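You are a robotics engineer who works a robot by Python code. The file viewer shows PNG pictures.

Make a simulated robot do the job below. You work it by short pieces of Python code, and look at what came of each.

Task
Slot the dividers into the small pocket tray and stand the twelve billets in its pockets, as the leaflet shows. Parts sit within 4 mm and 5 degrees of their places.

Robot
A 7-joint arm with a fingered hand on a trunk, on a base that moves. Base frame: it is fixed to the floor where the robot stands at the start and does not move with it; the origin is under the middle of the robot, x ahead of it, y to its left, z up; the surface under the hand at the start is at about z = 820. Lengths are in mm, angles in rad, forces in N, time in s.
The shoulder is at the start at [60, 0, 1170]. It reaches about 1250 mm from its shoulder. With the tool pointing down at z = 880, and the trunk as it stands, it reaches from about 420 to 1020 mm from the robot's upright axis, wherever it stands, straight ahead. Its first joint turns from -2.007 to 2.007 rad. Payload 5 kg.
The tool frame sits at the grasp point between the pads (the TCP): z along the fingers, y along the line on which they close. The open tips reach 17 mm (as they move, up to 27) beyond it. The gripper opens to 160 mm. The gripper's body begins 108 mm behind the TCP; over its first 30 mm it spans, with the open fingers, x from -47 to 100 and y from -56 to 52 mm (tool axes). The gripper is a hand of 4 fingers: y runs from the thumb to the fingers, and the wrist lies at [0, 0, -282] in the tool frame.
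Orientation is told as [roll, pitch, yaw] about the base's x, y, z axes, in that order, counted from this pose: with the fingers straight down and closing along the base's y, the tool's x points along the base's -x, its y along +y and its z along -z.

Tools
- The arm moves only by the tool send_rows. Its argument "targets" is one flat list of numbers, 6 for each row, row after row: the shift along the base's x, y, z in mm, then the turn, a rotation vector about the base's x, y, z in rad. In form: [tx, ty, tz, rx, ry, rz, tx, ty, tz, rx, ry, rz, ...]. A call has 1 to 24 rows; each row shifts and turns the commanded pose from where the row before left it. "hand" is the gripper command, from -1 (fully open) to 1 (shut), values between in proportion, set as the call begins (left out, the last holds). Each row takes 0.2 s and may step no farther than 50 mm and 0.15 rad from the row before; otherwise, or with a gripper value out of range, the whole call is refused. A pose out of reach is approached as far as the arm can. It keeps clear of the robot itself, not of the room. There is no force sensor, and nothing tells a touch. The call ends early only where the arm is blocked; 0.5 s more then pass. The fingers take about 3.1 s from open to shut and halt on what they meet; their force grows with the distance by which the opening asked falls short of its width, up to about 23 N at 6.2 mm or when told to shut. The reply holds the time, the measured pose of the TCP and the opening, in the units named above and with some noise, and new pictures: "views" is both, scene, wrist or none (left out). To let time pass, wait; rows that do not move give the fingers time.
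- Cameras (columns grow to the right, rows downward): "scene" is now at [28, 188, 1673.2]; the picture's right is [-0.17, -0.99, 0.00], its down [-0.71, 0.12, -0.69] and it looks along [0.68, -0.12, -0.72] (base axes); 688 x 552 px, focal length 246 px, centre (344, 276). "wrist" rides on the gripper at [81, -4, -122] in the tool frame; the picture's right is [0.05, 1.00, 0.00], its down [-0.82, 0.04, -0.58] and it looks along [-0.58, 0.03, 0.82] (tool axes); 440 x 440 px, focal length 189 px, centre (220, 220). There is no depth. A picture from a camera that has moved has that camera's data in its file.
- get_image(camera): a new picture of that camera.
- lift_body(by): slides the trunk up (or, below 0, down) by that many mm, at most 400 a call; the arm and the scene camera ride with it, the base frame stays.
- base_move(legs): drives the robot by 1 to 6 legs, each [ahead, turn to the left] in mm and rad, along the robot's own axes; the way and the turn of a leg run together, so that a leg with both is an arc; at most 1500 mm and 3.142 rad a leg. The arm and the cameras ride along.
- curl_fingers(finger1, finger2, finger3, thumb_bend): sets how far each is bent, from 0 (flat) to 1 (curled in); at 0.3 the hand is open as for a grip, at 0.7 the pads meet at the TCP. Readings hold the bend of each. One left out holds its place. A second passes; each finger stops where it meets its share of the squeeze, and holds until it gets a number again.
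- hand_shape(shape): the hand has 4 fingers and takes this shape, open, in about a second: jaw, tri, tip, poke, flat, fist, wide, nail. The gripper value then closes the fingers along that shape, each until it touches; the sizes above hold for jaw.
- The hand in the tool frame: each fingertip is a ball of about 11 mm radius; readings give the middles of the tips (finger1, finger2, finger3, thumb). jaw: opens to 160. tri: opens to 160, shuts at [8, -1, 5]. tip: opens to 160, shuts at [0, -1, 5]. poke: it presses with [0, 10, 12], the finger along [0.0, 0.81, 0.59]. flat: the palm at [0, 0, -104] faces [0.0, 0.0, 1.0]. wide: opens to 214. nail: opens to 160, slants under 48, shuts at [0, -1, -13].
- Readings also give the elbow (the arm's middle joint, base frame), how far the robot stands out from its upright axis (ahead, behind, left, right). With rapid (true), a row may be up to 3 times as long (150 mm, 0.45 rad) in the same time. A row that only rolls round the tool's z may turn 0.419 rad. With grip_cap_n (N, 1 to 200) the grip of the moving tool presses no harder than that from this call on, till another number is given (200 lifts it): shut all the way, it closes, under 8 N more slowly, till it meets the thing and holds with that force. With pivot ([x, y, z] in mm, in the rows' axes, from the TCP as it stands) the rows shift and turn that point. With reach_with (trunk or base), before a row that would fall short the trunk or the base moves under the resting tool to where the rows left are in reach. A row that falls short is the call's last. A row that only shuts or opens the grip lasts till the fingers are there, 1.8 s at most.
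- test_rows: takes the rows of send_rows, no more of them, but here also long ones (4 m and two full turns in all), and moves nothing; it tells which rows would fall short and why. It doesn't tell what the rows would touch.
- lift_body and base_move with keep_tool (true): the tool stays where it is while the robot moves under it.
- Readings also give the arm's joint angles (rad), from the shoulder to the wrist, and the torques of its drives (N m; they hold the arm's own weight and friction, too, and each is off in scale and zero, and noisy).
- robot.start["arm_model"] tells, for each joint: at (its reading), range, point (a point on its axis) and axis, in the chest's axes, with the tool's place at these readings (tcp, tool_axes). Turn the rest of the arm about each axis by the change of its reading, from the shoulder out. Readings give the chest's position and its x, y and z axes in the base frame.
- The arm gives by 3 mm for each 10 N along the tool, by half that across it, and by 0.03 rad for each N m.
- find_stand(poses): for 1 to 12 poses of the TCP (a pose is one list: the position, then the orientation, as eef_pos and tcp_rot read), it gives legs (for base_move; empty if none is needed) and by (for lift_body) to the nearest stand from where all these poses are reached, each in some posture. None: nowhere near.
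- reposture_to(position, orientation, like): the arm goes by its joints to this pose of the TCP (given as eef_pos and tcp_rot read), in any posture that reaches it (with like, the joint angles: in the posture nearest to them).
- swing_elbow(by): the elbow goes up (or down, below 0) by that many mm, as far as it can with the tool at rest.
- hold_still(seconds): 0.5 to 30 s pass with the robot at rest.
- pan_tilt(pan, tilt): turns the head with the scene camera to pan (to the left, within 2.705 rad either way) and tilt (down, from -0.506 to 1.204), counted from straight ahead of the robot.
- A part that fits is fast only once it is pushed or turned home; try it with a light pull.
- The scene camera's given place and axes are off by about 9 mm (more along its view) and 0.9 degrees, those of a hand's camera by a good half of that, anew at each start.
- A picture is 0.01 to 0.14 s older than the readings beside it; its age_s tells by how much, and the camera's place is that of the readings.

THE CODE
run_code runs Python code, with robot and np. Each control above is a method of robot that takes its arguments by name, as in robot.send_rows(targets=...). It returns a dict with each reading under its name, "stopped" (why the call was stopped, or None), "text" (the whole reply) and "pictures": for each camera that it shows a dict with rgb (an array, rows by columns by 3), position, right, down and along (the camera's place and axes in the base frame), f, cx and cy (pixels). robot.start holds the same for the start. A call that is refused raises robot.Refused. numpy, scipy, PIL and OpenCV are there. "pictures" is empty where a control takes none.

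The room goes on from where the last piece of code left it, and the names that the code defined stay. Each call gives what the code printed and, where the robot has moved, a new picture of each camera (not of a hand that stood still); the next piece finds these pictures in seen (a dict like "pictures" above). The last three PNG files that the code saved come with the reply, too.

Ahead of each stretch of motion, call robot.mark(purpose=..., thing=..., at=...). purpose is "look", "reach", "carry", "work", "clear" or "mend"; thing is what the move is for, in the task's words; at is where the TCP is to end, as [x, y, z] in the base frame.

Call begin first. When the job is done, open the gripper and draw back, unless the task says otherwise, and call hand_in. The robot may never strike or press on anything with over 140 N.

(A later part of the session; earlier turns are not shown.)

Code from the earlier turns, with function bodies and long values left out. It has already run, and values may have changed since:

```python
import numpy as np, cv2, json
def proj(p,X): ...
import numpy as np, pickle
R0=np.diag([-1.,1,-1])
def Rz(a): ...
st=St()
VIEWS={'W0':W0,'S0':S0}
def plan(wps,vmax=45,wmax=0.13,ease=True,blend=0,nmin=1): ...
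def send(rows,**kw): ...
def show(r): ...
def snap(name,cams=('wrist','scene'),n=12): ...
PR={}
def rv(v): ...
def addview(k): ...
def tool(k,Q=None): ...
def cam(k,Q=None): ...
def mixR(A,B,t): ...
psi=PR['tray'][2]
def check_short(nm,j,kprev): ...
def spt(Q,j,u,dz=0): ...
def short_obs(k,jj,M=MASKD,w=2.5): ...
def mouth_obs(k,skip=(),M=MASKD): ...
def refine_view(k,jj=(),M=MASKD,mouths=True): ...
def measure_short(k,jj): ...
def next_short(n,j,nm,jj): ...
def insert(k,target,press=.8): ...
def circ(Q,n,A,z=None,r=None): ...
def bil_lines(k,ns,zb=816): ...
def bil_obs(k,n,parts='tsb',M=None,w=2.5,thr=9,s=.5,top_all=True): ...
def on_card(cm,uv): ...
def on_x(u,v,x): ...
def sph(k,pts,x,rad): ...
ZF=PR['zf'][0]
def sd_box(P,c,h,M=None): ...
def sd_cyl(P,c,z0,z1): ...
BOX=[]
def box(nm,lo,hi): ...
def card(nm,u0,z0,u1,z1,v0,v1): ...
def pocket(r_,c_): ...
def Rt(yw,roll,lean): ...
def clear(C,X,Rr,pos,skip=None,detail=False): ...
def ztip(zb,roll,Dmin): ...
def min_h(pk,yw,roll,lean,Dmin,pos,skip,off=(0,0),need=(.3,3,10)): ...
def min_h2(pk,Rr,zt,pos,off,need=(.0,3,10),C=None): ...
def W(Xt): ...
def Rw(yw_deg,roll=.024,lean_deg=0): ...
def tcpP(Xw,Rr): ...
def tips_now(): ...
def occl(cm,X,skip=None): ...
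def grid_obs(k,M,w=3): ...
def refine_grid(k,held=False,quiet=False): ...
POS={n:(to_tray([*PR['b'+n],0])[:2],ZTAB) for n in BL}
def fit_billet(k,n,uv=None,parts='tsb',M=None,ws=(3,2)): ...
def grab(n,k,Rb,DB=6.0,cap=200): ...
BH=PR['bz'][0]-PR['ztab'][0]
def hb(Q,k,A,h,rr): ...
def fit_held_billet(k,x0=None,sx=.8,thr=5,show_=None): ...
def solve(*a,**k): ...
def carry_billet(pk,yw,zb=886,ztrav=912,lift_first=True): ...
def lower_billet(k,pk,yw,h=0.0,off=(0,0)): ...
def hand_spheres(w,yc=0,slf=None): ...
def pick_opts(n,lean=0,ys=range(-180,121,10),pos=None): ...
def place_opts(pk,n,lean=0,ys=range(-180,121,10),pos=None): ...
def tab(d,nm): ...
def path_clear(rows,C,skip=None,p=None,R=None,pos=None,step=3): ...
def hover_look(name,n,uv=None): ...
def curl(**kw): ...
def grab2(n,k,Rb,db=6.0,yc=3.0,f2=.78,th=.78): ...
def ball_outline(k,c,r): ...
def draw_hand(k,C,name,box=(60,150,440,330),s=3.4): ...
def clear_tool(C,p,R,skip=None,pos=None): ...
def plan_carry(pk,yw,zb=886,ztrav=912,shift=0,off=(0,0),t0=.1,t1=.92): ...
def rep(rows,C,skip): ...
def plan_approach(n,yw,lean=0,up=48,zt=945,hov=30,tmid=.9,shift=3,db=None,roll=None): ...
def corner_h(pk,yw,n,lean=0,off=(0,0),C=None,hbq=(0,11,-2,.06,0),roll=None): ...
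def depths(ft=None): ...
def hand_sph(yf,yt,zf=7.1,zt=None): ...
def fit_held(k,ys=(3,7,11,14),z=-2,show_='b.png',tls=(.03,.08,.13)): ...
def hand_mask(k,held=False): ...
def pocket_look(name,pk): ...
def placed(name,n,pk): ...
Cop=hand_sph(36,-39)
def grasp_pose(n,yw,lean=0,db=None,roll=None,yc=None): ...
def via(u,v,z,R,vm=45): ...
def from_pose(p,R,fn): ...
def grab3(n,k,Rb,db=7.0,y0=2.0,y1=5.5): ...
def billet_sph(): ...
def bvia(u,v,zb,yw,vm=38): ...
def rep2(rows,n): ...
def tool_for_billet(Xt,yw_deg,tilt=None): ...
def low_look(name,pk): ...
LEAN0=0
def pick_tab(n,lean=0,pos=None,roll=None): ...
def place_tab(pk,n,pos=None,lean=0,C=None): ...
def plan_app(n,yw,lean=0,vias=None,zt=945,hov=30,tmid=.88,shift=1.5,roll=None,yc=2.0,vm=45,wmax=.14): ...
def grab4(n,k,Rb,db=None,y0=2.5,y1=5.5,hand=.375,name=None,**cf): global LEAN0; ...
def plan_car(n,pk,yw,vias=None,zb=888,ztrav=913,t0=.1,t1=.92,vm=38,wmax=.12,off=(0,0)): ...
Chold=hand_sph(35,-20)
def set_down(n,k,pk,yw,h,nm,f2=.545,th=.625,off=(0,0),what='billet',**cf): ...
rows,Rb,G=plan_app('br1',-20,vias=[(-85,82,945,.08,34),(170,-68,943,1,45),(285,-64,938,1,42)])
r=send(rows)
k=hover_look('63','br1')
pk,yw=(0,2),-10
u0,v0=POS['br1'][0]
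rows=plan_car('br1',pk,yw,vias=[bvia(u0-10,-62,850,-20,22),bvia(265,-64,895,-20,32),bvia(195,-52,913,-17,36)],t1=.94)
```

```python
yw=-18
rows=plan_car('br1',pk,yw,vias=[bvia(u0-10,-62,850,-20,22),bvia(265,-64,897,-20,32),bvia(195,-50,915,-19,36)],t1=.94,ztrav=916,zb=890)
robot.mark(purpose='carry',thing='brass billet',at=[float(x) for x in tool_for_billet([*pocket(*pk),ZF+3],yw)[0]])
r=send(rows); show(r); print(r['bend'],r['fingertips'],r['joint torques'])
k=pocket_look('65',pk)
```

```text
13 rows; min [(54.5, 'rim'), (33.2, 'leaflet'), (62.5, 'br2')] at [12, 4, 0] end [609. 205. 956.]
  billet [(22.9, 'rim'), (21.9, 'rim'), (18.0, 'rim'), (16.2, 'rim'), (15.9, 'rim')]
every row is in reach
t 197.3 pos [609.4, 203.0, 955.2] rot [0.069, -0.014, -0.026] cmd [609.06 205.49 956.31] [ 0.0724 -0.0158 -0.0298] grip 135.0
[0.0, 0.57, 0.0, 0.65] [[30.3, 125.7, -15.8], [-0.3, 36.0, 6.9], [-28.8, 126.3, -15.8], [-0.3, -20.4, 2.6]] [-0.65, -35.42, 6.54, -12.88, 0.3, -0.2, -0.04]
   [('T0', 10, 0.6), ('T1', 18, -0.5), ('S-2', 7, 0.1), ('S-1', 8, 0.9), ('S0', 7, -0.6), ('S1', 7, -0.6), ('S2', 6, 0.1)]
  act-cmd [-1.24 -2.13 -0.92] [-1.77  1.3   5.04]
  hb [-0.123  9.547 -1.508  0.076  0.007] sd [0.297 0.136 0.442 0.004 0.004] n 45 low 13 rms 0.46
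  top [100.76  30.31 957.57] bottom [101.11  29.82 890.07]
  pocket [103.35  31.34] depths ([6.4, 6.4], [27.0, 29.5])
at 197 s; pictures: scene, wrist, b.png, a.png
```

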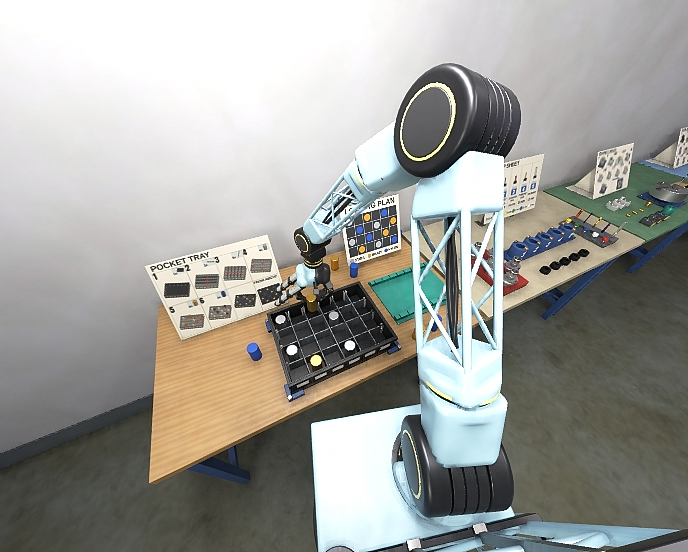

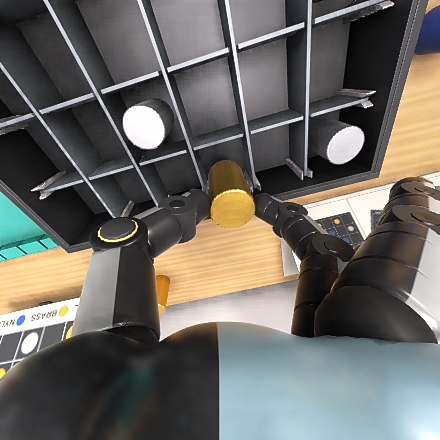

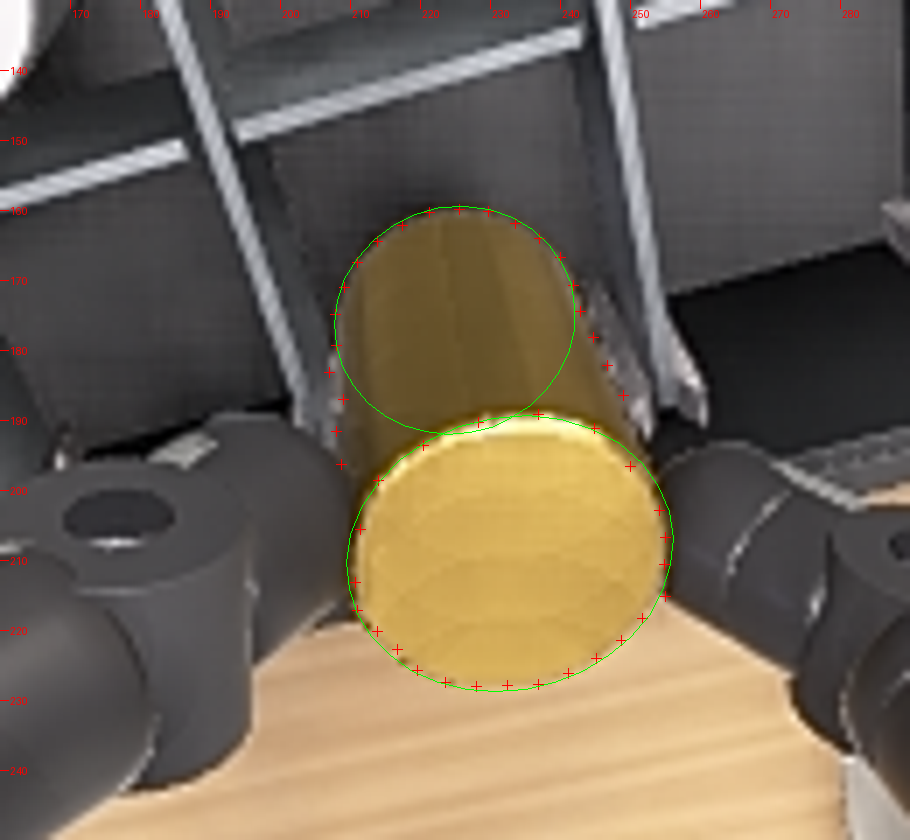

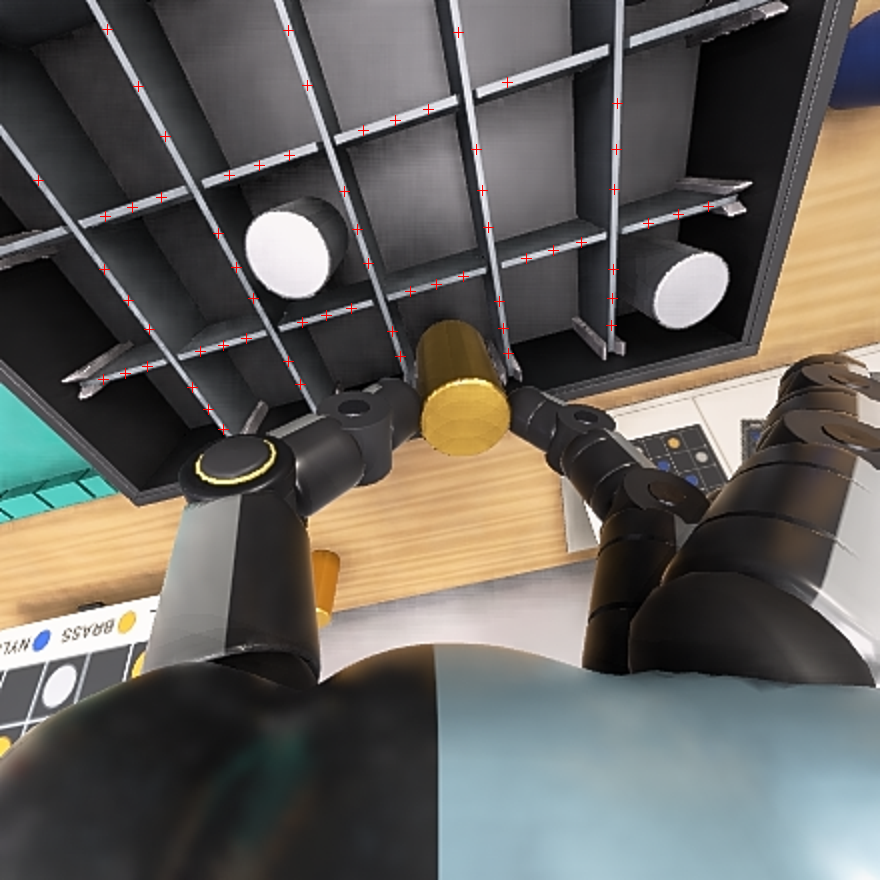

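```python
k=set_down('br1',k,pk,yw,4.0,'66',f2=.525,th=.635,what='brass billet')
from scipy.ndimage import gaussian_filter, map_coordinates
def wall_patch(kk,u,vs,zs):
    cm=cam(kk); V,Z=np.meshgrid(vs,zs); X=np.array([W([u,v,z]) for v,z in zip(V.ravel(),Z.ravel())]); P=proj(cm,X); g=np.log(np.asarray(VIEWS[kk]['rgb'],float).mean(2)+5)
    M=hand_mask(kk); M[318:]=1
    im=map_coordinates(g,[P[:,1]-.5,P[:,0]-.5],order=1).reshape(V.shape); m=map_coordinates(1.-M,[P[:,1],P[:,0]],order=0).reshape(V.shape)
    return im,m
def hp(im,m,s=6):
    lo=gaussian_filter(im*m,s)/np.maximum(gaussian_filter(m,s),1e-3); return (gaussian_filter((im-lo)*m,1)),(gaussian_filter(m,2)>.97)
vs=np.arange(-150,110,1.5); zs=np.arange(815,930,1.5)
for a,b in(('W54','W63'),('W55','W64'),('W54','W64'),('W63','W59'),('W63','W42')):
    out=[]
    for u in range(440,521,5):
        A,ma=hp(*wall_patch(a,u,vs,zs)); B,mb=hp(*wall_patch(b,u,vs,zs)); m=ma&mb
        out.append(np.corrcoef(A[m],B[m])[0,1] if m.sum()>200 else 0)
    print(a,b,np.round(out,2))
print(list(range(440,521,5)))
```

```text
corr [  2.14   1.73 -63.88] [ 5.54  7.03 -4.72]
t 199.1 pos [611.6, 204.7, 893.1] rot [0.076, -0.008, -0.035] cmd [611.2  207.22 892.43] [ 0.0777 -0.0086 -0.0345] grip 134.9
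[[30.3, 125.7, -15.8], [-0.3, 36.0, 6.9], [-28.8, 126.3, -15.8], [-0.3, -20.4, 2.6]] [-2.96, -35.38, 6.13, -9.28, 0.09, -0.44, 0.12]
   [('T0', 2, 1.2), ('T1', 16, -0.3), ('S-2', 5, 0.2), ('S-1', 4, 1.3), ('S0', 4, -0.9), ('S1', 4, -0.6), ('S2', 6, 0.3)]
  act-cmd [-1.04 -1.57  0.65] [-0.54  1.08  1.28]
  by old in-hand pose: bottom off [0.42 0.53] h 5.6 top off [0.38 0.46]
t 200.4 pos [611.3, 205.6, 893.4] rot [0.076, -0.008, -0.034] cmd [611.2  207.22 892.43] [ 0.0777 -0.0086 -0.0345] grip 140.1
  bend [0.0, 0.52, 0.0, 0.65] [[30.3, 125.7, -15.8], [-0.7, 47.4, 6.8], [-28.8, 126.3, -15.8], [0.1, -24.5, 4.3]]
[-4.31, -34.04, 6.56, -7.63, 0.71, -0.94, 0.32]
   [('T0', 2, 1.3), ('T1', 16, -0.2), ('S-2', 5, 0.1), ('S-1', 4, 1.3), ('S0', 4, -0.9), ('S1', 5, -0.6), ('S2', 6, 0.3)]
  act-cmd [-1.91 -2.45  0.18] [-0.16  0.74  2.17]
  hb [-1.132 10.889  2.499  0.071 -0.001] sd [0.303 0.135 0.456 0.004 0.005] n 43 low 11 rms 0.53
  top [104.15  32.45 890.97] bottom [104.84  32.66 823.48]
  off top (free z) [0.8  1.11]  at known z [1.63 1.1 ] 2.0
W54 W63 [ 0.38  0.14  0.13  0.14  0.04 -0.14 -0.2  -0.04 -0.04  0.    0.06  0.06  0.12  0.05  0.08  0.14  0.17]
W55 W64 [ 0.51  0.26  0.29  0.26  0.13 -0.18 -0.38 -0.46 -0.45 -0.12  0.21  0.33  0.36  0.39  0.32  0.31  0.22]
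W54 W64 [ 0.41  0.09  0.1   0.11  0.03 -0.13 -0.22 -0.23 -0.24 -0.23 -0.13 -0.16 -0.1  -0.14 -0.16 -0.13 -0.06]
W63 W59 [ 0.74  0.66  0.81  0.86  0.88  0.87  0.8   0.72  0.67  0.58  0.5   0.45  0.33  0.07 -0.15 -0.25 -0.26]
W63 W42 [ 0.46  0.14  0.08  0.05  0.09  0.18  0.33  0.35  0.24  0.35  0.12  0.17  0.18 -0.1  -0.22 -0.09  0.07]
[440, 445, 450, 455, 460, 465, 470, 475, 480, 485, 490, 495, 500, 505, 510, 515, 520]
at 200 s; pictures: scene, wrist, b.png
```

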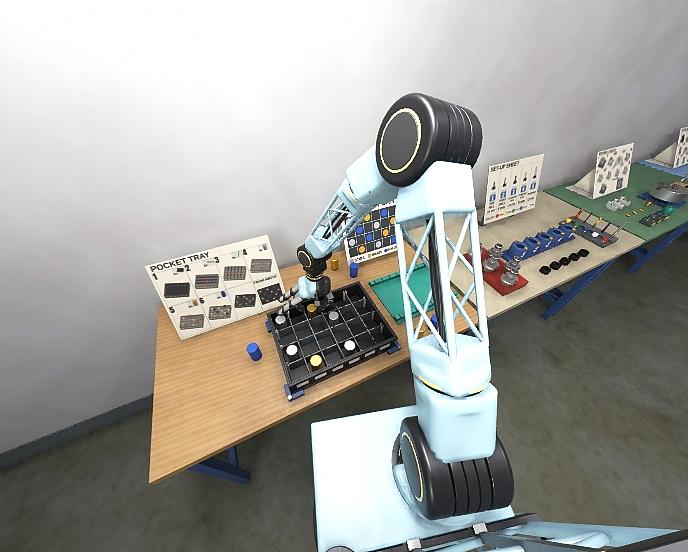

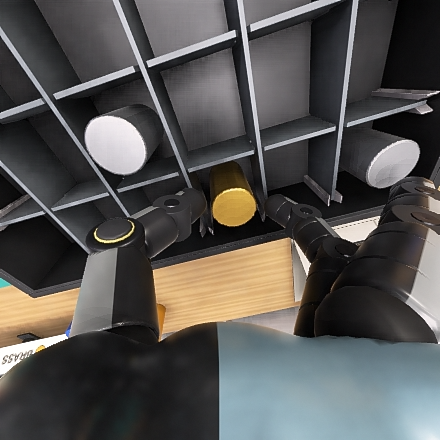

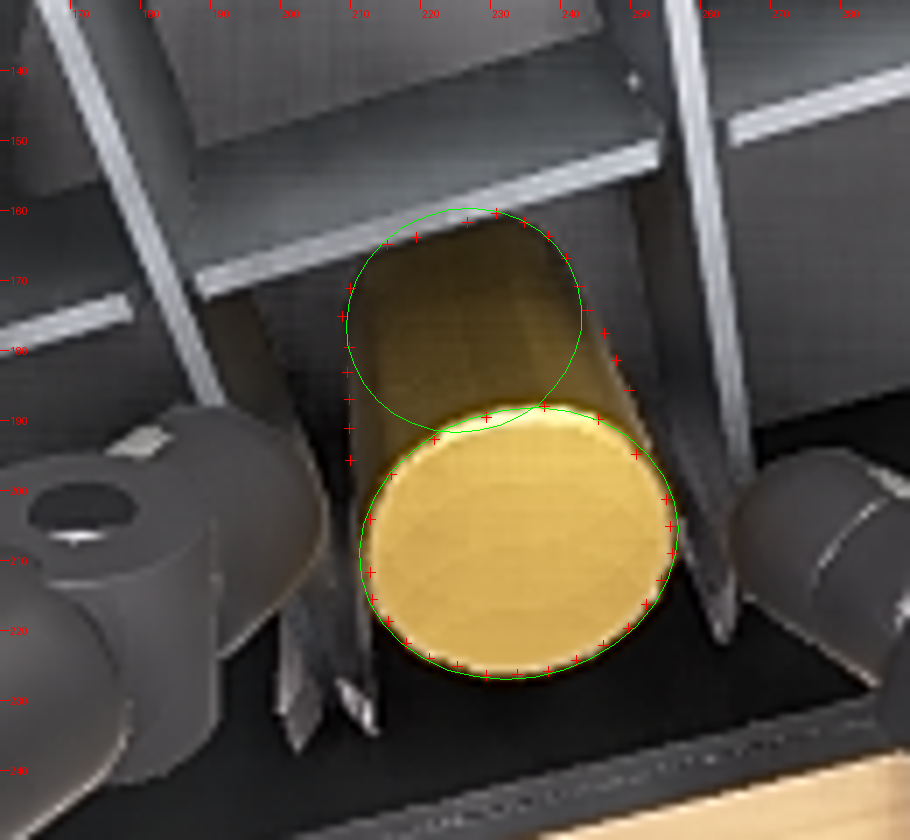

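```python
def hand_sp(yf,yt,b=0.,zf=7.1,zt=None):
    C=hand_sph(yf,yt,zf,zt); C=C[C[:,4]!=1]; L=[]
    def cap(a,b_,r0,r1,grp):
        a=np.array(a,float);b_=np.array(b_,float);n=max(2,int(np.linalg.norm(b_-a)/(r0/3))+1)
        for t_ in np.linspace(0,1,n): L.append([*(a+t_*(b_-a)),r0+t_*(r1-r0),grp])
    tip=[np.interp(b,[0,.17,.23,.3],[126,106,99,90]),np.interp(b,[0,.17,.23,.3],[-16,-.6,2.6,6.5])]; f=b/.3
    dip=np.array([106,-30])*(1-f)+f*np.array([84.6,-18]); pip=np.array([77.5,-62])*(1-f)+f*np.array([70,-57])
    for x in(-30,30): cap([x,*tip],[x,*dip],11,11.5,1);cap([x,*dip],[x,*pip],12,13,1);cap([x,*pip],[x,40,-110],13,15,1)
    return np.vstack([C,L])
print(BOX[-4]); BOX[-4]=(BOX[-4][0],BOX[-4][1]-np.array([14,0,0]),*BOX[-4][2:])
Cb=hand_sp(44,-29,.2)
for y_ in(-70,-80,-90,-100,-110):
    for ln in(-10,-14,-18):
        G,Rb=grasp_pose('br2',y_,ln,roll=.06,yc=12); print(y_,ln,clear_tool(Cb,G,Rb,'br2'),clear_tool(Cb,G+[0,0,40],Rb,'br2')[2],clear_tool(Cb,G+[0,0,90],Rb,'br2')[2])
sv=PR['hb'].copy(); PR['hb']=np.array([-1.5,16,-1.5,.11,np.radians(14)])
for y_ in(-70,-80,-90,-100,-110): print(y_,clear_tool(hand_sp(42,-13,.2),*tool_for_billet([*pocket(1,5),ZF+4],y_),'br2'),clear_tool(hand_sp(42,-13,0),*tool_for_billet([*pocket(1,5),ZF+4],y_),'br2')[1])
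PR['hb']=sv
```

```text
('wall', array([ 536.,    0., 1500.]), array([  64., 2000., 1500.]), None)
-70 -10 [(17.6, 'plan'), (18.7, 'wall'), (19.3, 'plan')] (21.3, 'plan') (29.7, 'plan')
-70 -14 [(18.1, 'plan'), (19.1, 'wall'), (28.2, 'plan')] (30.7, 'plan') (38.8, 'plan')
-70 -18 [(18.3, 'plan'), (19.5, 'wall'), (37.3, 'plan')] (40.0, 'plan') (47.8, 'plan')
-80 -10 [(25.1, 'plan'), (19.3, 'wall'), (18.0, 'plan')] (20.1, 'plan') (28.7, 'plan')
-80 -14 [(25.0, 'plan'), (19.5, 'wall'), (27.4, 'plan')] (29.5, 'plan') (37.3, 'plan')
-80 -18 [(25.0, 'plan'), (19.7, 'wall'), (36.8, 'plan')] (38.8, 'plan') (45.9, 'plan')
-90 -10 [(32.1, 'plan'), (22.8, 'wall'), (16.8, 'plan')] (19.0, 'plan') (27.8, 'plan')
-90 -14 [(32.1, 'plan'), (22.8, 'wall'), (26.3, 'plan')] (28.1, 'plan') (35.6, 'plan')
-90 -18 [(32.0, 'plan'), (22.8, 'wall'), (35.8, 'plan')] (37.2, 'plan') (43.7, 'plan')
-100 -10 [(39.3, 'plan'), (18.7, 'wall'), (15.6, 'plan')] (17.9, 'plan') (27.0, 'plan')
-100 -14 [(39.2, 'plan'), (18.7, 'wall'), (25.0, 'plan')] (26.5, 'plan') (33.8, 'plan')
-100 -18 [(39.2, 'plan'), (18.7, 'wall'), (34.3, 'plan')] (35.3, 'plan') (41.1, 'plan')
-110 -10 [(46.3, 'plan'), (9.4, 'planleg'), (14.5, 'plan')] (17.0, 'plan') (26.5, 'plan')
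-110 -14 [(46.2, 'plan'), (10.5, 'planleg'), (23.4, 'plan')] (24.8, 'plan') (32.0, 'plan')
-110 -18 [(46.2, 'plan'), (11.7, 'planleg'), (32.4, 'plan')] (32.9, 'plan') (38.3, 'plan')
-70 [(3.4, 'div'), (9.4, 'rim'), (32.0, 'rim')] (13.2, 'rim')
-80 [(3.0, 'div'), (9.9, 'rim'), (38.5, 'rim')] (9.0, 'rim')
-90 [(2.9, 'div'), (4.9, 'rim'), (47.1, 'rim')] (8.8, 'rim')
-100 [(3.1, 'div'), (1.7, 'rim'), (48.5, 'div')] (8.8, 'rim')
-110 [(3.5, 'div'), (0.4, 'rim'), (48.6, 'div')] (8.8, 'rim')
at 200 s; pictures: none, as the robot has not moved
```

```python
G,Rb=grasp_pose('br2',-85,-14,roll=.06,yc=12); eu=Rz(psi)@[1,0,0]; ev=Rz(psi)@[0,1,0]
H=G-33*eu+[0,0,36]; Rc=st.R; p0=st.p+[0,0,3]
wps=[(p0+[0,0,26],Rc,16),via(108,10,944,mixR(Rc,Rb,.08),32),via(190,-110,942,mixR(Rc,Rb,.72)),via(268,-152,934,Rb,32),(H,Rb,18)]
rows=np.vstack([[0,0,3,0,0,0],from_pose(p0,Rc,lambda:plan(wps,blend=1,wmax=.14))])
for q,o in zip(rows,path_clear(rows,hand_sph(47,-26),None)): print(np.round(q,2),o)
print(robot.test_rows(targets=[float(x) for x in np.vstack([rows,np.r_[33*eu,0,0,0],[0,0,-36,0,0,0]]).ravel()])['text'].split('\n')[0])
```

```text
[0. 0. 3. 0. 0. 0.] [(2.5, 'div'), (17.1, 'st4'), (45.6, 'st2'), array([611., 207., 895.])]
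[0.   0.   9.67 0.   0.   0.  ] [(2.9, 'br1'), (22.3, 'st4'), (50.3, 'st2'), array([611., 207., 905.])]
[ 1.87 -2.43 15.92 -0.   -0.   -0.02] [(9.2, 'br1'), (33.9, 'st4'), (61.0, 'st2'), array([613., 205., 921.])]
[ 8.13 -8.68 17.74 -0.01 -0.01 -0.07] [(23.9, 'rim'), (49.8, 'st4'), (77.0, 'st2'), array([621., 196., 939.])]
[ 15.65 -14.13   8.91  -0.02  -0.02  -0.11] [(34.6, 'rim'), (60.3, 'rim'), (92.8, 'rim'), array([637., 182., 948.])]
[ 19.34 -16.     1.1   -0.02  -0.02  -0.13] [(40.1, 'rim'), (62.6, 'leaflet'), (98.4, 'rim'), array([656., 166., 949.])]
[ 19.92 -16.24  -0.37  -0.02  -0.02  -0.13] [(39.0, 'rim'), (65.2, 'leaflet'), (97.8, 'rim'), array([676., 150., 948.])]
[ 19.92 -16.24  -0.37  -0.02  -0.02  -0.13] [(38.2, 'rim'), (67.5, 'leaflet'), (95.1, 'rim'), array([696., 134., 948.])]
[ 20.36 -15.81  -0.48  -0.02  -0.02  -0.13] [(38.0, 'rim'), (76.1, 'leaflet'), (92.5, 'rim'), array([716., 118., 948.])]
[ 23.37 -12.87  -1.19  -0.02  -0.02  -0.13] [(38.9, 'rim'), (93.8, 'br2'), (90.1, 'rim'), array([740., 105., 946.])]
[28.05 -8.3  -2.31 -0.02 -0.02 -0.12] [(45.2, 'rim'), (79.0, 'br2'), (88.1, 'rim'), array([768.,  97., 944.])]
[28.92 -6.07 -3.36 -0.01 -0.02 -0.1 ] [(48.6, 'br2'), (55.6, 'plan'), (83.3, 'plan'), array([797.,  90., 941.])]
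[23.51 -5.41 -5.74 -0.01 -0.01 -0.07] [(34.0, 'br2'), (39.7, 'plan'), (64.5, 'plan'), array([820.,  85., 935.])]
[14.74 -4.02 -7.58 -0.   -0.   -0.02] [(26.1, 'br2'), (31.9, 'plan'), (52.0, 'plan'), array([835.,  81., 927.])]
[ 8.45 -2.62 -6.33  0.    0.    0.  ] [(19.8, 'br2'), (28.0, 'plan'), (42.3, 'plan'), array([843.,  78., 921.])]
every row is in reach
at 200 s; pictures: scene, wrist
```

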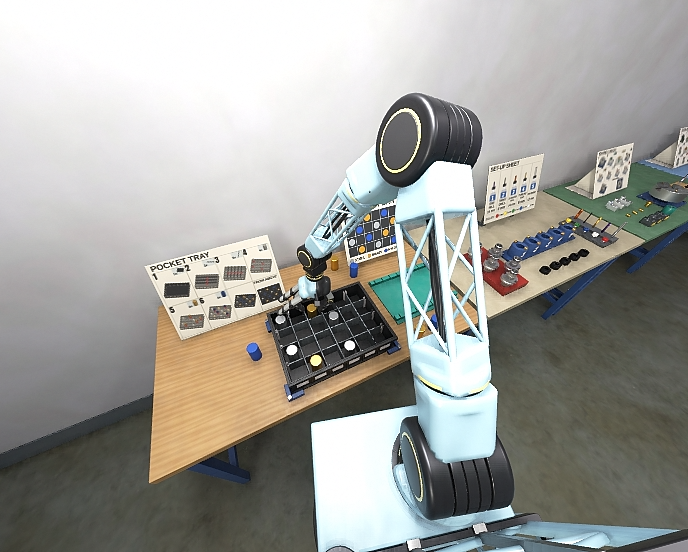

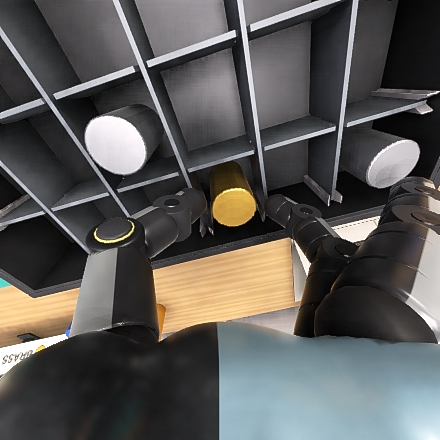

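```python
robot.mark(purpose='reach',thing='brass billet',at=[float(x) for x in G])
r=send(rows); show(r)
curl(finger1=.2,finger2=.56,finger3=.2,thumb_bend=.6)
k=hover_look('67','br2')
```

```text
t 204.0 pos [843.3, 78.5, 920.6] rot [0.059, -0.245, -1.197] cmd [843.45  78.4  921.05] [ 0.06   -0.2443 -1.1986] grip 142.1
t 205.2 pos [843.2, 78.5, 920.7] rot [0.059, -0.245, -1.197] cmd [843.45  78.4  921.05] [ 0.06   -0.2443 -1.1986] grip 130.3
  bend [0.15, 0.56, 0.2, 0.6] [[30.2, 109.0, -3.6], [-0.3, 38.2, 6.3], [-29.1, 103.1, -0.2], [0.2, -33.4, 3.9]]
br2 [886.6  90.6] n 32 rms 0.37
  moved [-0.4  -0.49] tray [ 333.64 -165.22] act-cmd [-0.44 -0.58 -0.4 ]
at 205 s; pictures: scene, wrist, a.png
```

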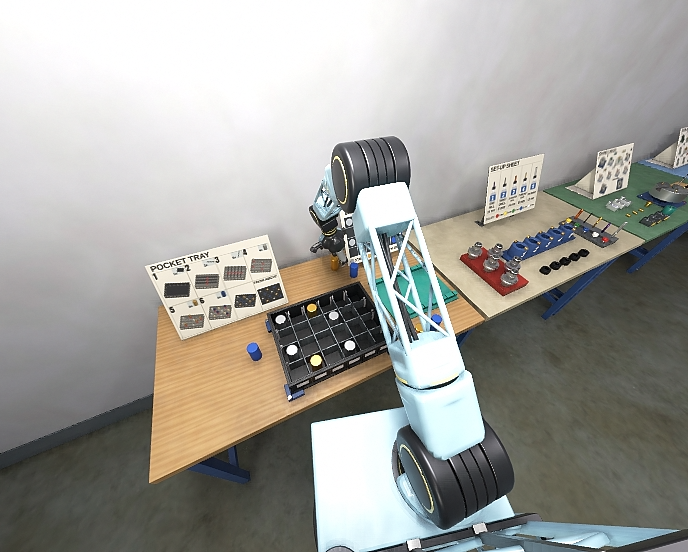

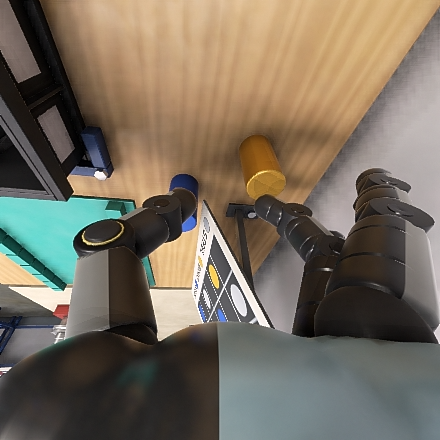

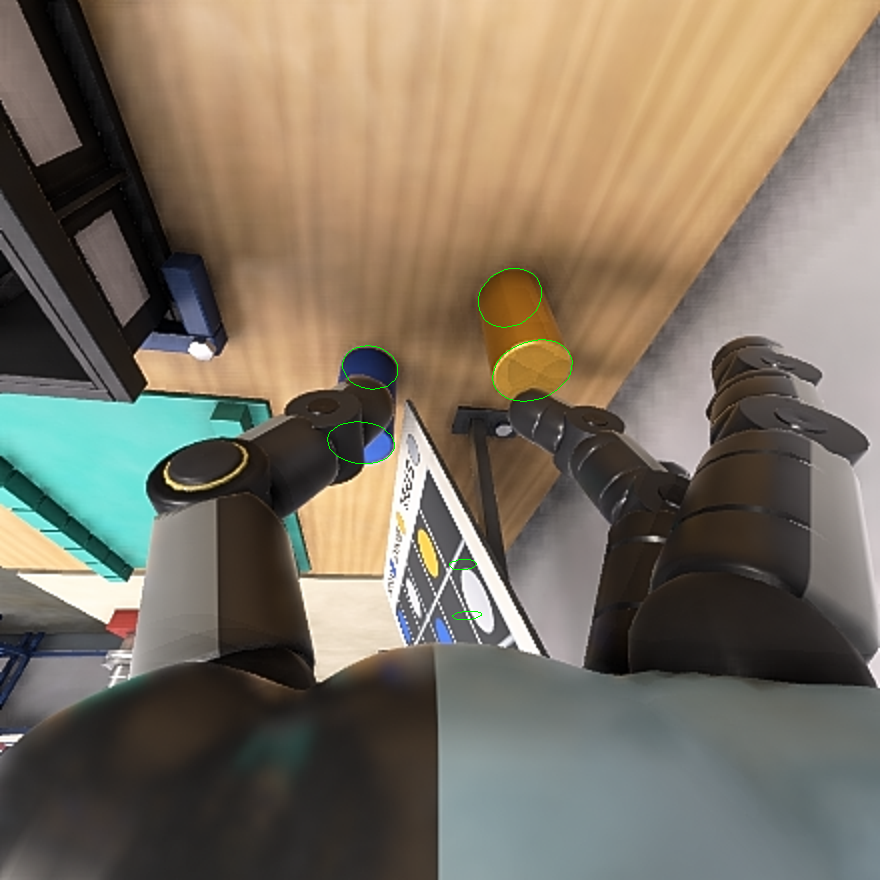

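```python
def grab5(n,k,Rb,db=6.2,y0=4,y1=7.3,name=None):
    global LEAN0
    t,R=tool(k); off=(VIEWS[k]['cmd'][0]-t)*[.7,.7,.5]; ey=Rb.as_matrix()@R0@[0,1,0]; ey[2]=0
    Gc=tcpP(np.r_[PR['b'+n],PR['bz'][0]-db],Rb)+off; Gb=Gc-y1*ey; Ga=Gc-y0*ey; A=Ga+[0,0,29]; p0=st.p
    P=[p0,p0+.3*(A-p0),p0+.72*(A-p0),A-.05*(A-p0),Ga+[0,0,22],Ga+[0,0,11],(Ga+Gb)/2+[0,0,3],Gb]
    rows=np.array([np.r_[P[i+1]-P[i],0,0,0] for i in range(len(P)-1)])
    print([o[:3] for o in path_clear(rows,hand_sp(39,-33,.17),None)])
    r=send(rows); show(r); print('  ',r['bend'],r['fingertips'],r['joint torques'])
    curl(finger2=.78,thumb_bend=.78)
    snap(name,('wrist',)); kk='W'+name; addview(kk); t,R=tool(kk); LEAN0=float((R.T@[0,0,-1])[0]); x=R.T@(np.r_[PR['b'+n],PR['bz'][0]]-t)
    fit_held(kk,ys=x[1]+np.array([0,3,6,9,12]),z=x[2]-1,tls=(.04,.09,.14,.19)); print('  expected top',x,'depths',depths()); return Gb
Gb=grab5('br2',k,Rb,name='68')
```

```text
[[(17.3, 'br2'), (27.7, 'plan'), (35.6, 'plan')], [(15.0, 'br2'), (21.0, 'wall'), (29.3, 'plan')], [(15.4, 'br2'), (11.6, 'wall'), (27.9, 'plan')], [(10.7, 'br2'), (9.6, 'wall'), (27.7, 'plan')], [(5.4, 'br2'), (9.6, 'wall'), (27.7, 'plan')], [(4.0, 'br2'), (10.1, 'wall'), (27.5, 'plan')], [(2.3, 'br2'), (11.8, 'wall'), (27.3, 'plan')]]
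t 207.0 pos [879.1, 88.7, 883.6] rot [0.059, -0.247, -1.197] cmd [879.37  89.36 885.45] [ 0.06   -0.2443 -1.1986] grip 125.2
   [0.2, 0.56, 0.2, 0.6] [[30.7, 104.4, -0.2], [-0.3, 38.2, 6.3], [-29.1, 103.1, -0.2], [0.2, -33.4, 3.9]] [0.07, -47.16, -0.94, -13.18, -0.19, -0.31, 0.25]
t 208.0 pos [878.7, 88.4, 883.7] rot [0.059, -0.245, -1.197] cmd [879.37  89.36 885.45] [ 0.06   -0.2443 -1.1986] grip 110.0
  bend [0.2, 0.56, 0.2, 0.66] [[30.7, 104.4, -0.2], [-0.1, 37.9, 7.4], [-29.1, 103.1, -0.2], [0.2, -17.2, 2.4]]
  hb [-1.274 11.863 -2.033  0.093  0.25 ] sd [0.291 0.142 0.414 0.004 0.005] n 45 low 13 rms 0.44
  top [ 337.04 -165.    887.28] bottom [ 334.67 -164.87  819.82]
  expected top [-0.92  8.4  -1.18] depths ([7.0, 7.3], [26.8, 28.5])
at 208 s; pictures: scene, wrist, b.png
```

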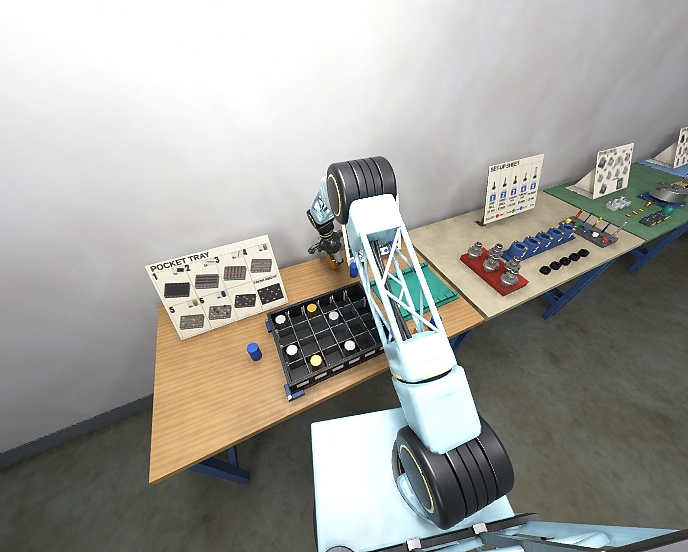

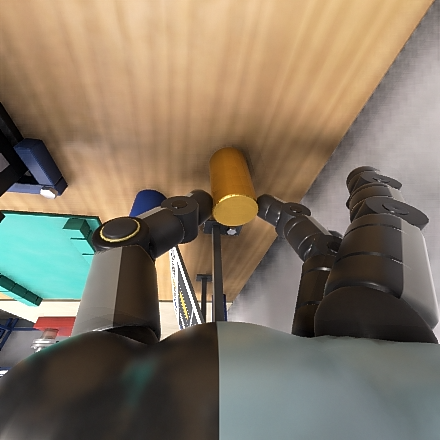

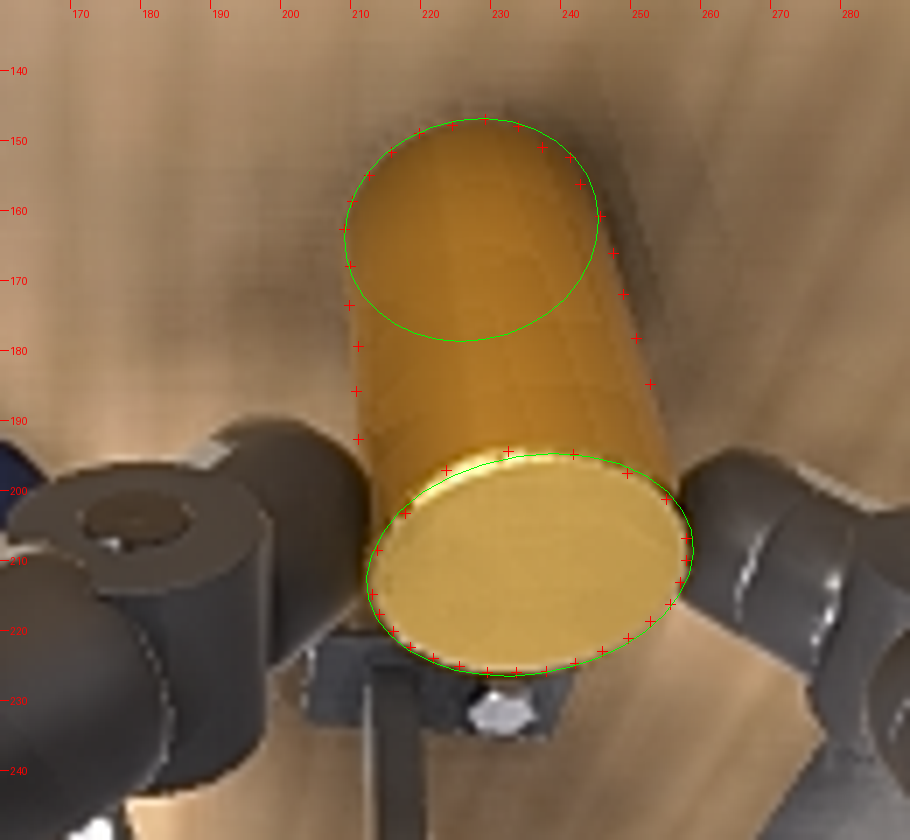

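```python
Chold=hand_sp(38,-17,.2)
pk=(1,5)
for y_ in(-70,-75,-80,-85): print(y_,clear_tool(Chold,*tool_for_billet([*pocket(*pk),ZF+4.5],y_),'br2'),clear_tool(hand_sp(45,-27,.2),*tool_for_billet([*pocket(*pk),ZF+4.5],y_),'br2'))
yw=-75
u0,v0=POS['br2'][0]
rows=plan_car('br2',pk,yw,vias=[bvia(u0-14,-160,850,-85,22),bvia(270,-155,897,-83,32),bvia(200,-155,915,-80,36)],t1=.94,ztrav=916,zb=890)
print(np.round(rows,2))
```

```text
-70 [(2.7, 'div'), (6.2, 'rim'), (34.3, 'rim')] [(-0.4, 'div'), (6.2, 'rim'), (34.5, 'rim')]
-75 [(2.4, 'div'), (6.1, 'rim'), (37.1, 'rim')] [(-0.4, 'div'), (6.1, 'rim'), (37.3, 'rim')]
-80 [(2.2, 'div'), (6.5, 'rim'), (40.5, 'rim')] [(-0.3, 'div'), (6.5, 'rim'), (40.7, 'rim')]
-85 [(2.1, 'div'), (4.6, 'rim'), (44.3, 'rim')] [(-0.2, 'div'), (4.6, 'rim'), (44.6, 'rim')]
14 rows; min [(32.0, 'plan'), (17.0, 'wall'), (27.5, 'plan')] at [1, 0, 0] end [587.   9. 954.]
  billet [(22.9, 'rim'), (22.8, 'rim'), (23.3, 'rim'), (20.9, 'rim'), (14.9, 'rim'), (13.1, 'rim')]
every row is in reach
[[ -2.21  -0.16   7.15   0.    -0.    -0.  ]
 [ -8.52  -0.82  12.03   0.    -0.01  -0.  ]
 [-15.73  -2.2   16.74   0.    -0.01   0.  ]
 [-20.16  -3.64  19.51   0.    -0.     0.01]
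 [-23.92  -5.53  17.41  -0.     0.     0.02]
 [-28.8   -8.14  11.38  -0.     0.     0.02]
 [-31.81  -9.71   6.62   0.    -0.     0.02]
 [-33.06 -10.3    2.8    0.    -0.     0.02]
 [-33.82 -10.65   0.5    0.    -0.     0.02]
 [-33.9  -10.69   0.24   0.     0.     0.02]
 [-30.89  -9.61  -1.61   0.    -0.     0.02]
 [-20.61  -6.19  -6.58   0.    -0.     0.01]
 [ -7.88  -2.26  -9.54   0.    -0.     0.  ]
 [ -1.21  -0.33  -7.96   0.     0.     0.  ]]
at 208 s; pictures: scene, wrist
```

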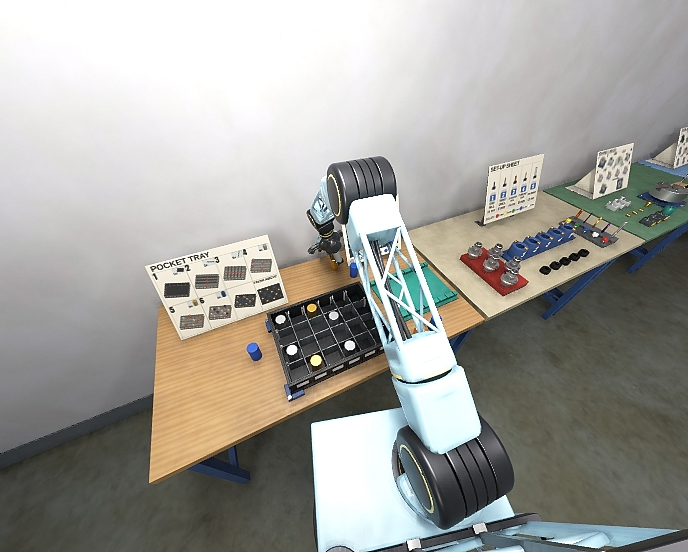

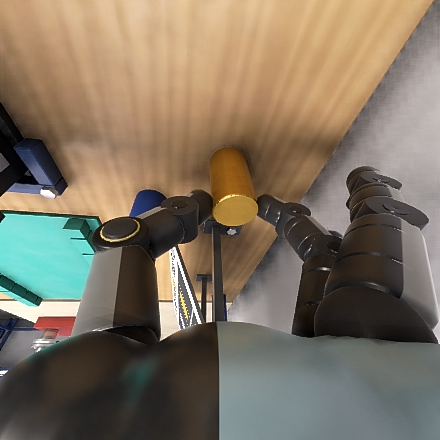

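```python
yw=-77
rows=plan_car('br2',pk,yw,vias=[bvia(u0-14,-160,850,-85,22),bvia(270,-155,897,-83,32),bvia(200,-155,915,-80,36)],t1=.94,ztrav=916,zb=891)
robot.mark(purpose='carry',thing='brass billet',at=[float(x) for x in tool_for_billet([*pocket(*pk),ZF+4],yw)[0]])
r=send(rows); show(r); print(r['bend'],r['fingertips'],r['joint torques'])
def hand_mask(k,held=False):
    r=VIEWS[k]['read']; ft=r['fingertips']; C=hand_sp(ft[1][1],ft[3][1],max(r['bend'][0],r['bend'][2])); t,R=tool(k); cm=cam(k); M=np.zeros((440,440),np.uint8); M[322:]=1
    C=C[(C[:,2]>-113)]
    if held:
        q=PR['hb']; ax=rv([q[3],q[4],0])@[0,0,1]; C=np.vstack([C]+[[*(q[:3]+ax*h),18,0] for h in np.linspace(0,BH,8)])
    X=C[:,:3]@R.T+t; dz=(X-cm['position'])@cm['along']
    for q,z_,r_ in zip(proj(cm,X),dz,C[:,3]):
        if z_>25: cv2.circle(M,(int(q[0]),int(q[1])),int((r_+2)*cm['f']/z_*1.15+3),1,-1)
    return M
k=pocket_look('69',pk)
print(clear_tool(Chold,*tool_for_billet([*pocket(*pk),ZF+5],yw),'br2'))
```

```text
14 rows; min [(32.0, 'plan'), (17.0, 'wall'), (27.5, 'plan')] at [1, 0, 0] end [587.   9. 955.]
  billet [(23.0, 'rim'), (22.8, 'rim'), (23.3, 'rim'), (21.2, 'rim'), (15.2, 'rim'), (13.0, 'rim')]
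every row is in reach
t 211.3 pos [585.8, 9.0, 954.1] rot [0.09, -0.249, -1.071] cmd [586.67   9.48 955.14] [ 0.0946 -0.2496 -1.0708] grip 109.9
[0.2, 0.56, 0.2, 0.67] [[30.7, 104.4, -0.2], [-0.1, 37.9, 7.4], [-29.1, 103.1, -0.2], [0.2, -17.2, 2.4]] [-0.92, -30.65, -0.27, -11.2, -0.13, -0.45, 0.27]
   [('T-1', 6, -1.4), ('T0', 6, 1.3), ('T1', 6, 0.2), ('S-2', 12, -0.6), ('S-1', 7, 0.8)]
  act-cmd [-0.94  0.59 -1.24] [-1.05  3.5   1.92]
  hb [-0.648 11.995 -1.12   0.082  0.244] sd [0.281 0.144 0.417 0.004 0.004] n 45 low 13 rms 0.38
  top [  33.85 -155.44  956.2 ] bottom [  34.4  -155.68  888.7 ]
  pocket [  34.45 -156.71] depths ([6.3, 6.0], [26.5, 28.8])
[(3.9, 'div'), (6.5, 'rim'), (40.1, 'rim')]
at 211 s; pictures: scene, wrist, b.png, a.png
```

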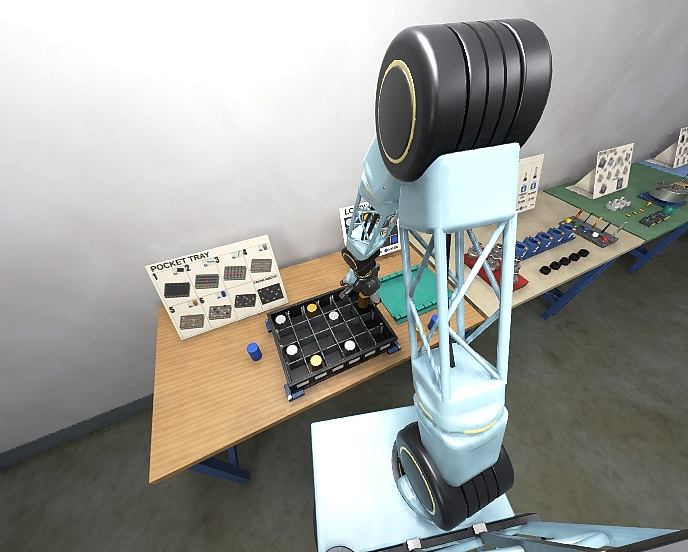

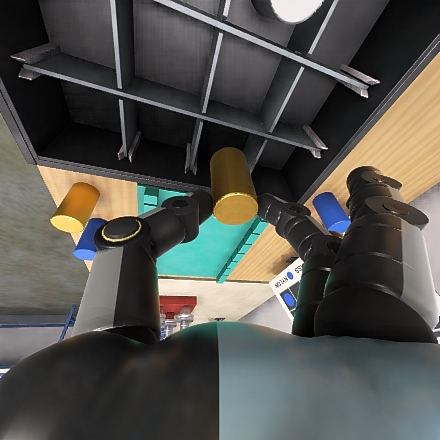

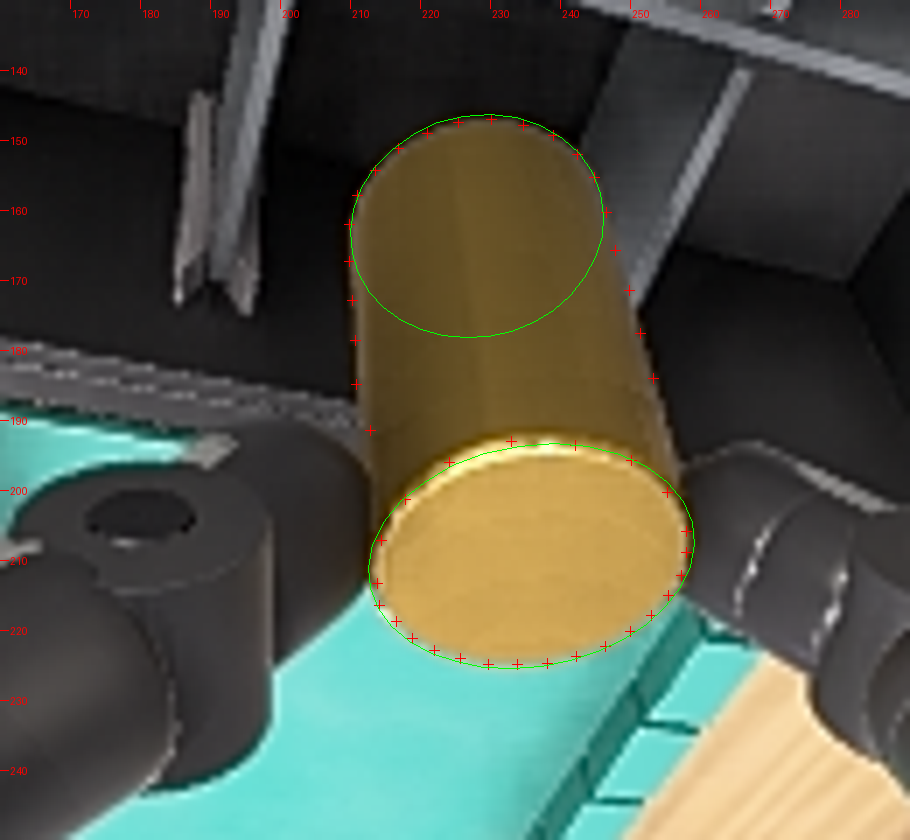

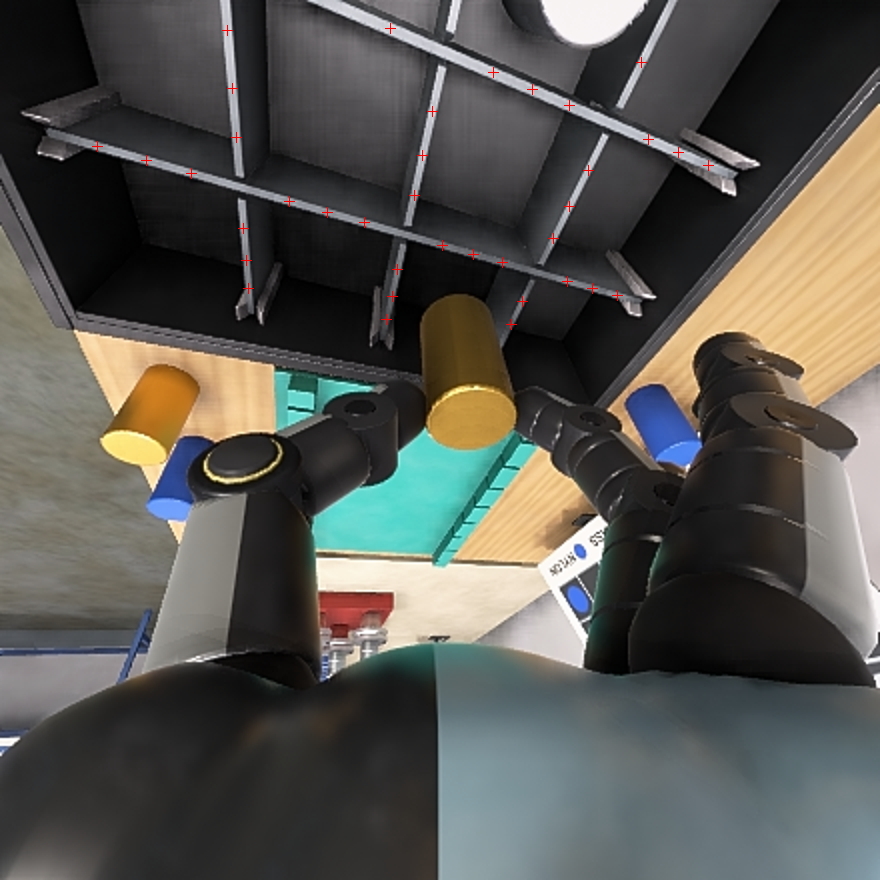

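```python
def set_down(n,k,pk,yw,h,nm,f2=.545,th=.625,off=(0,0),what='billet',**cf):
    r=lower_billet(k,pk,yw,h=h,off=off)
    k2,c=low_look(nm+'a',pk); d=c[1][:2]-pocket(*pk)-off
    if np.linalg.norm(d)>1.7 or c[1][2]-ZF>h+2.5: print('not released: off',d); return k2
    robot.mark(purpose='clear',thing=what,at=[float(st.p[0]),float(st.p[1]),float(st.p[2]+48)])
    a=dict(finger2=f2,thumb_bend=th); a.update(cf); curl(**a); print(st.last['joint torques'])
    return placed(nm+'b',n,pk)
k=set_down('br2',k,pk,yw,3.5,'70',f2=.535,th=.635,what='brass billet')
```

```text
corr [  0.9   -1.02 -62.87] [ 1.22  8.8  -2.98]
t 213.3 pos [586.9, 7.3, 890.9] rot [0.09, -0.248, -1.071] cmd [587.57   8.46 892.27] [ 0.0872 -0.2443 -1.072 ] grip 109.9
[[30.7, 104.4, -0.2], [-0.1, 37.9, 7.4], [-29.1, 103.1, -0.2], [0.2, -17.2, 2.4]] [-3.03, -33.99, -2.31, -8.38, -0.11, -0.47, 0.32]
   [('T-1', 6, -0.9), ('T0', 4, 0.9), ('T1', 5, 0.6), ('S-2', 8, -1.2), ('S-1', 7, 0.6)]
  act-cmd [ 0.21 -0.55 -1.63] [-2.82 -6.59  4.85]
  by old in-hand pose: bottom off [ 1.38 -1.68] h 3.2 top off [ 0.76 -1.38]
not released: off [ 1.38 -1.68]
at 213 s; pictures: scene, wrist, b.png
```

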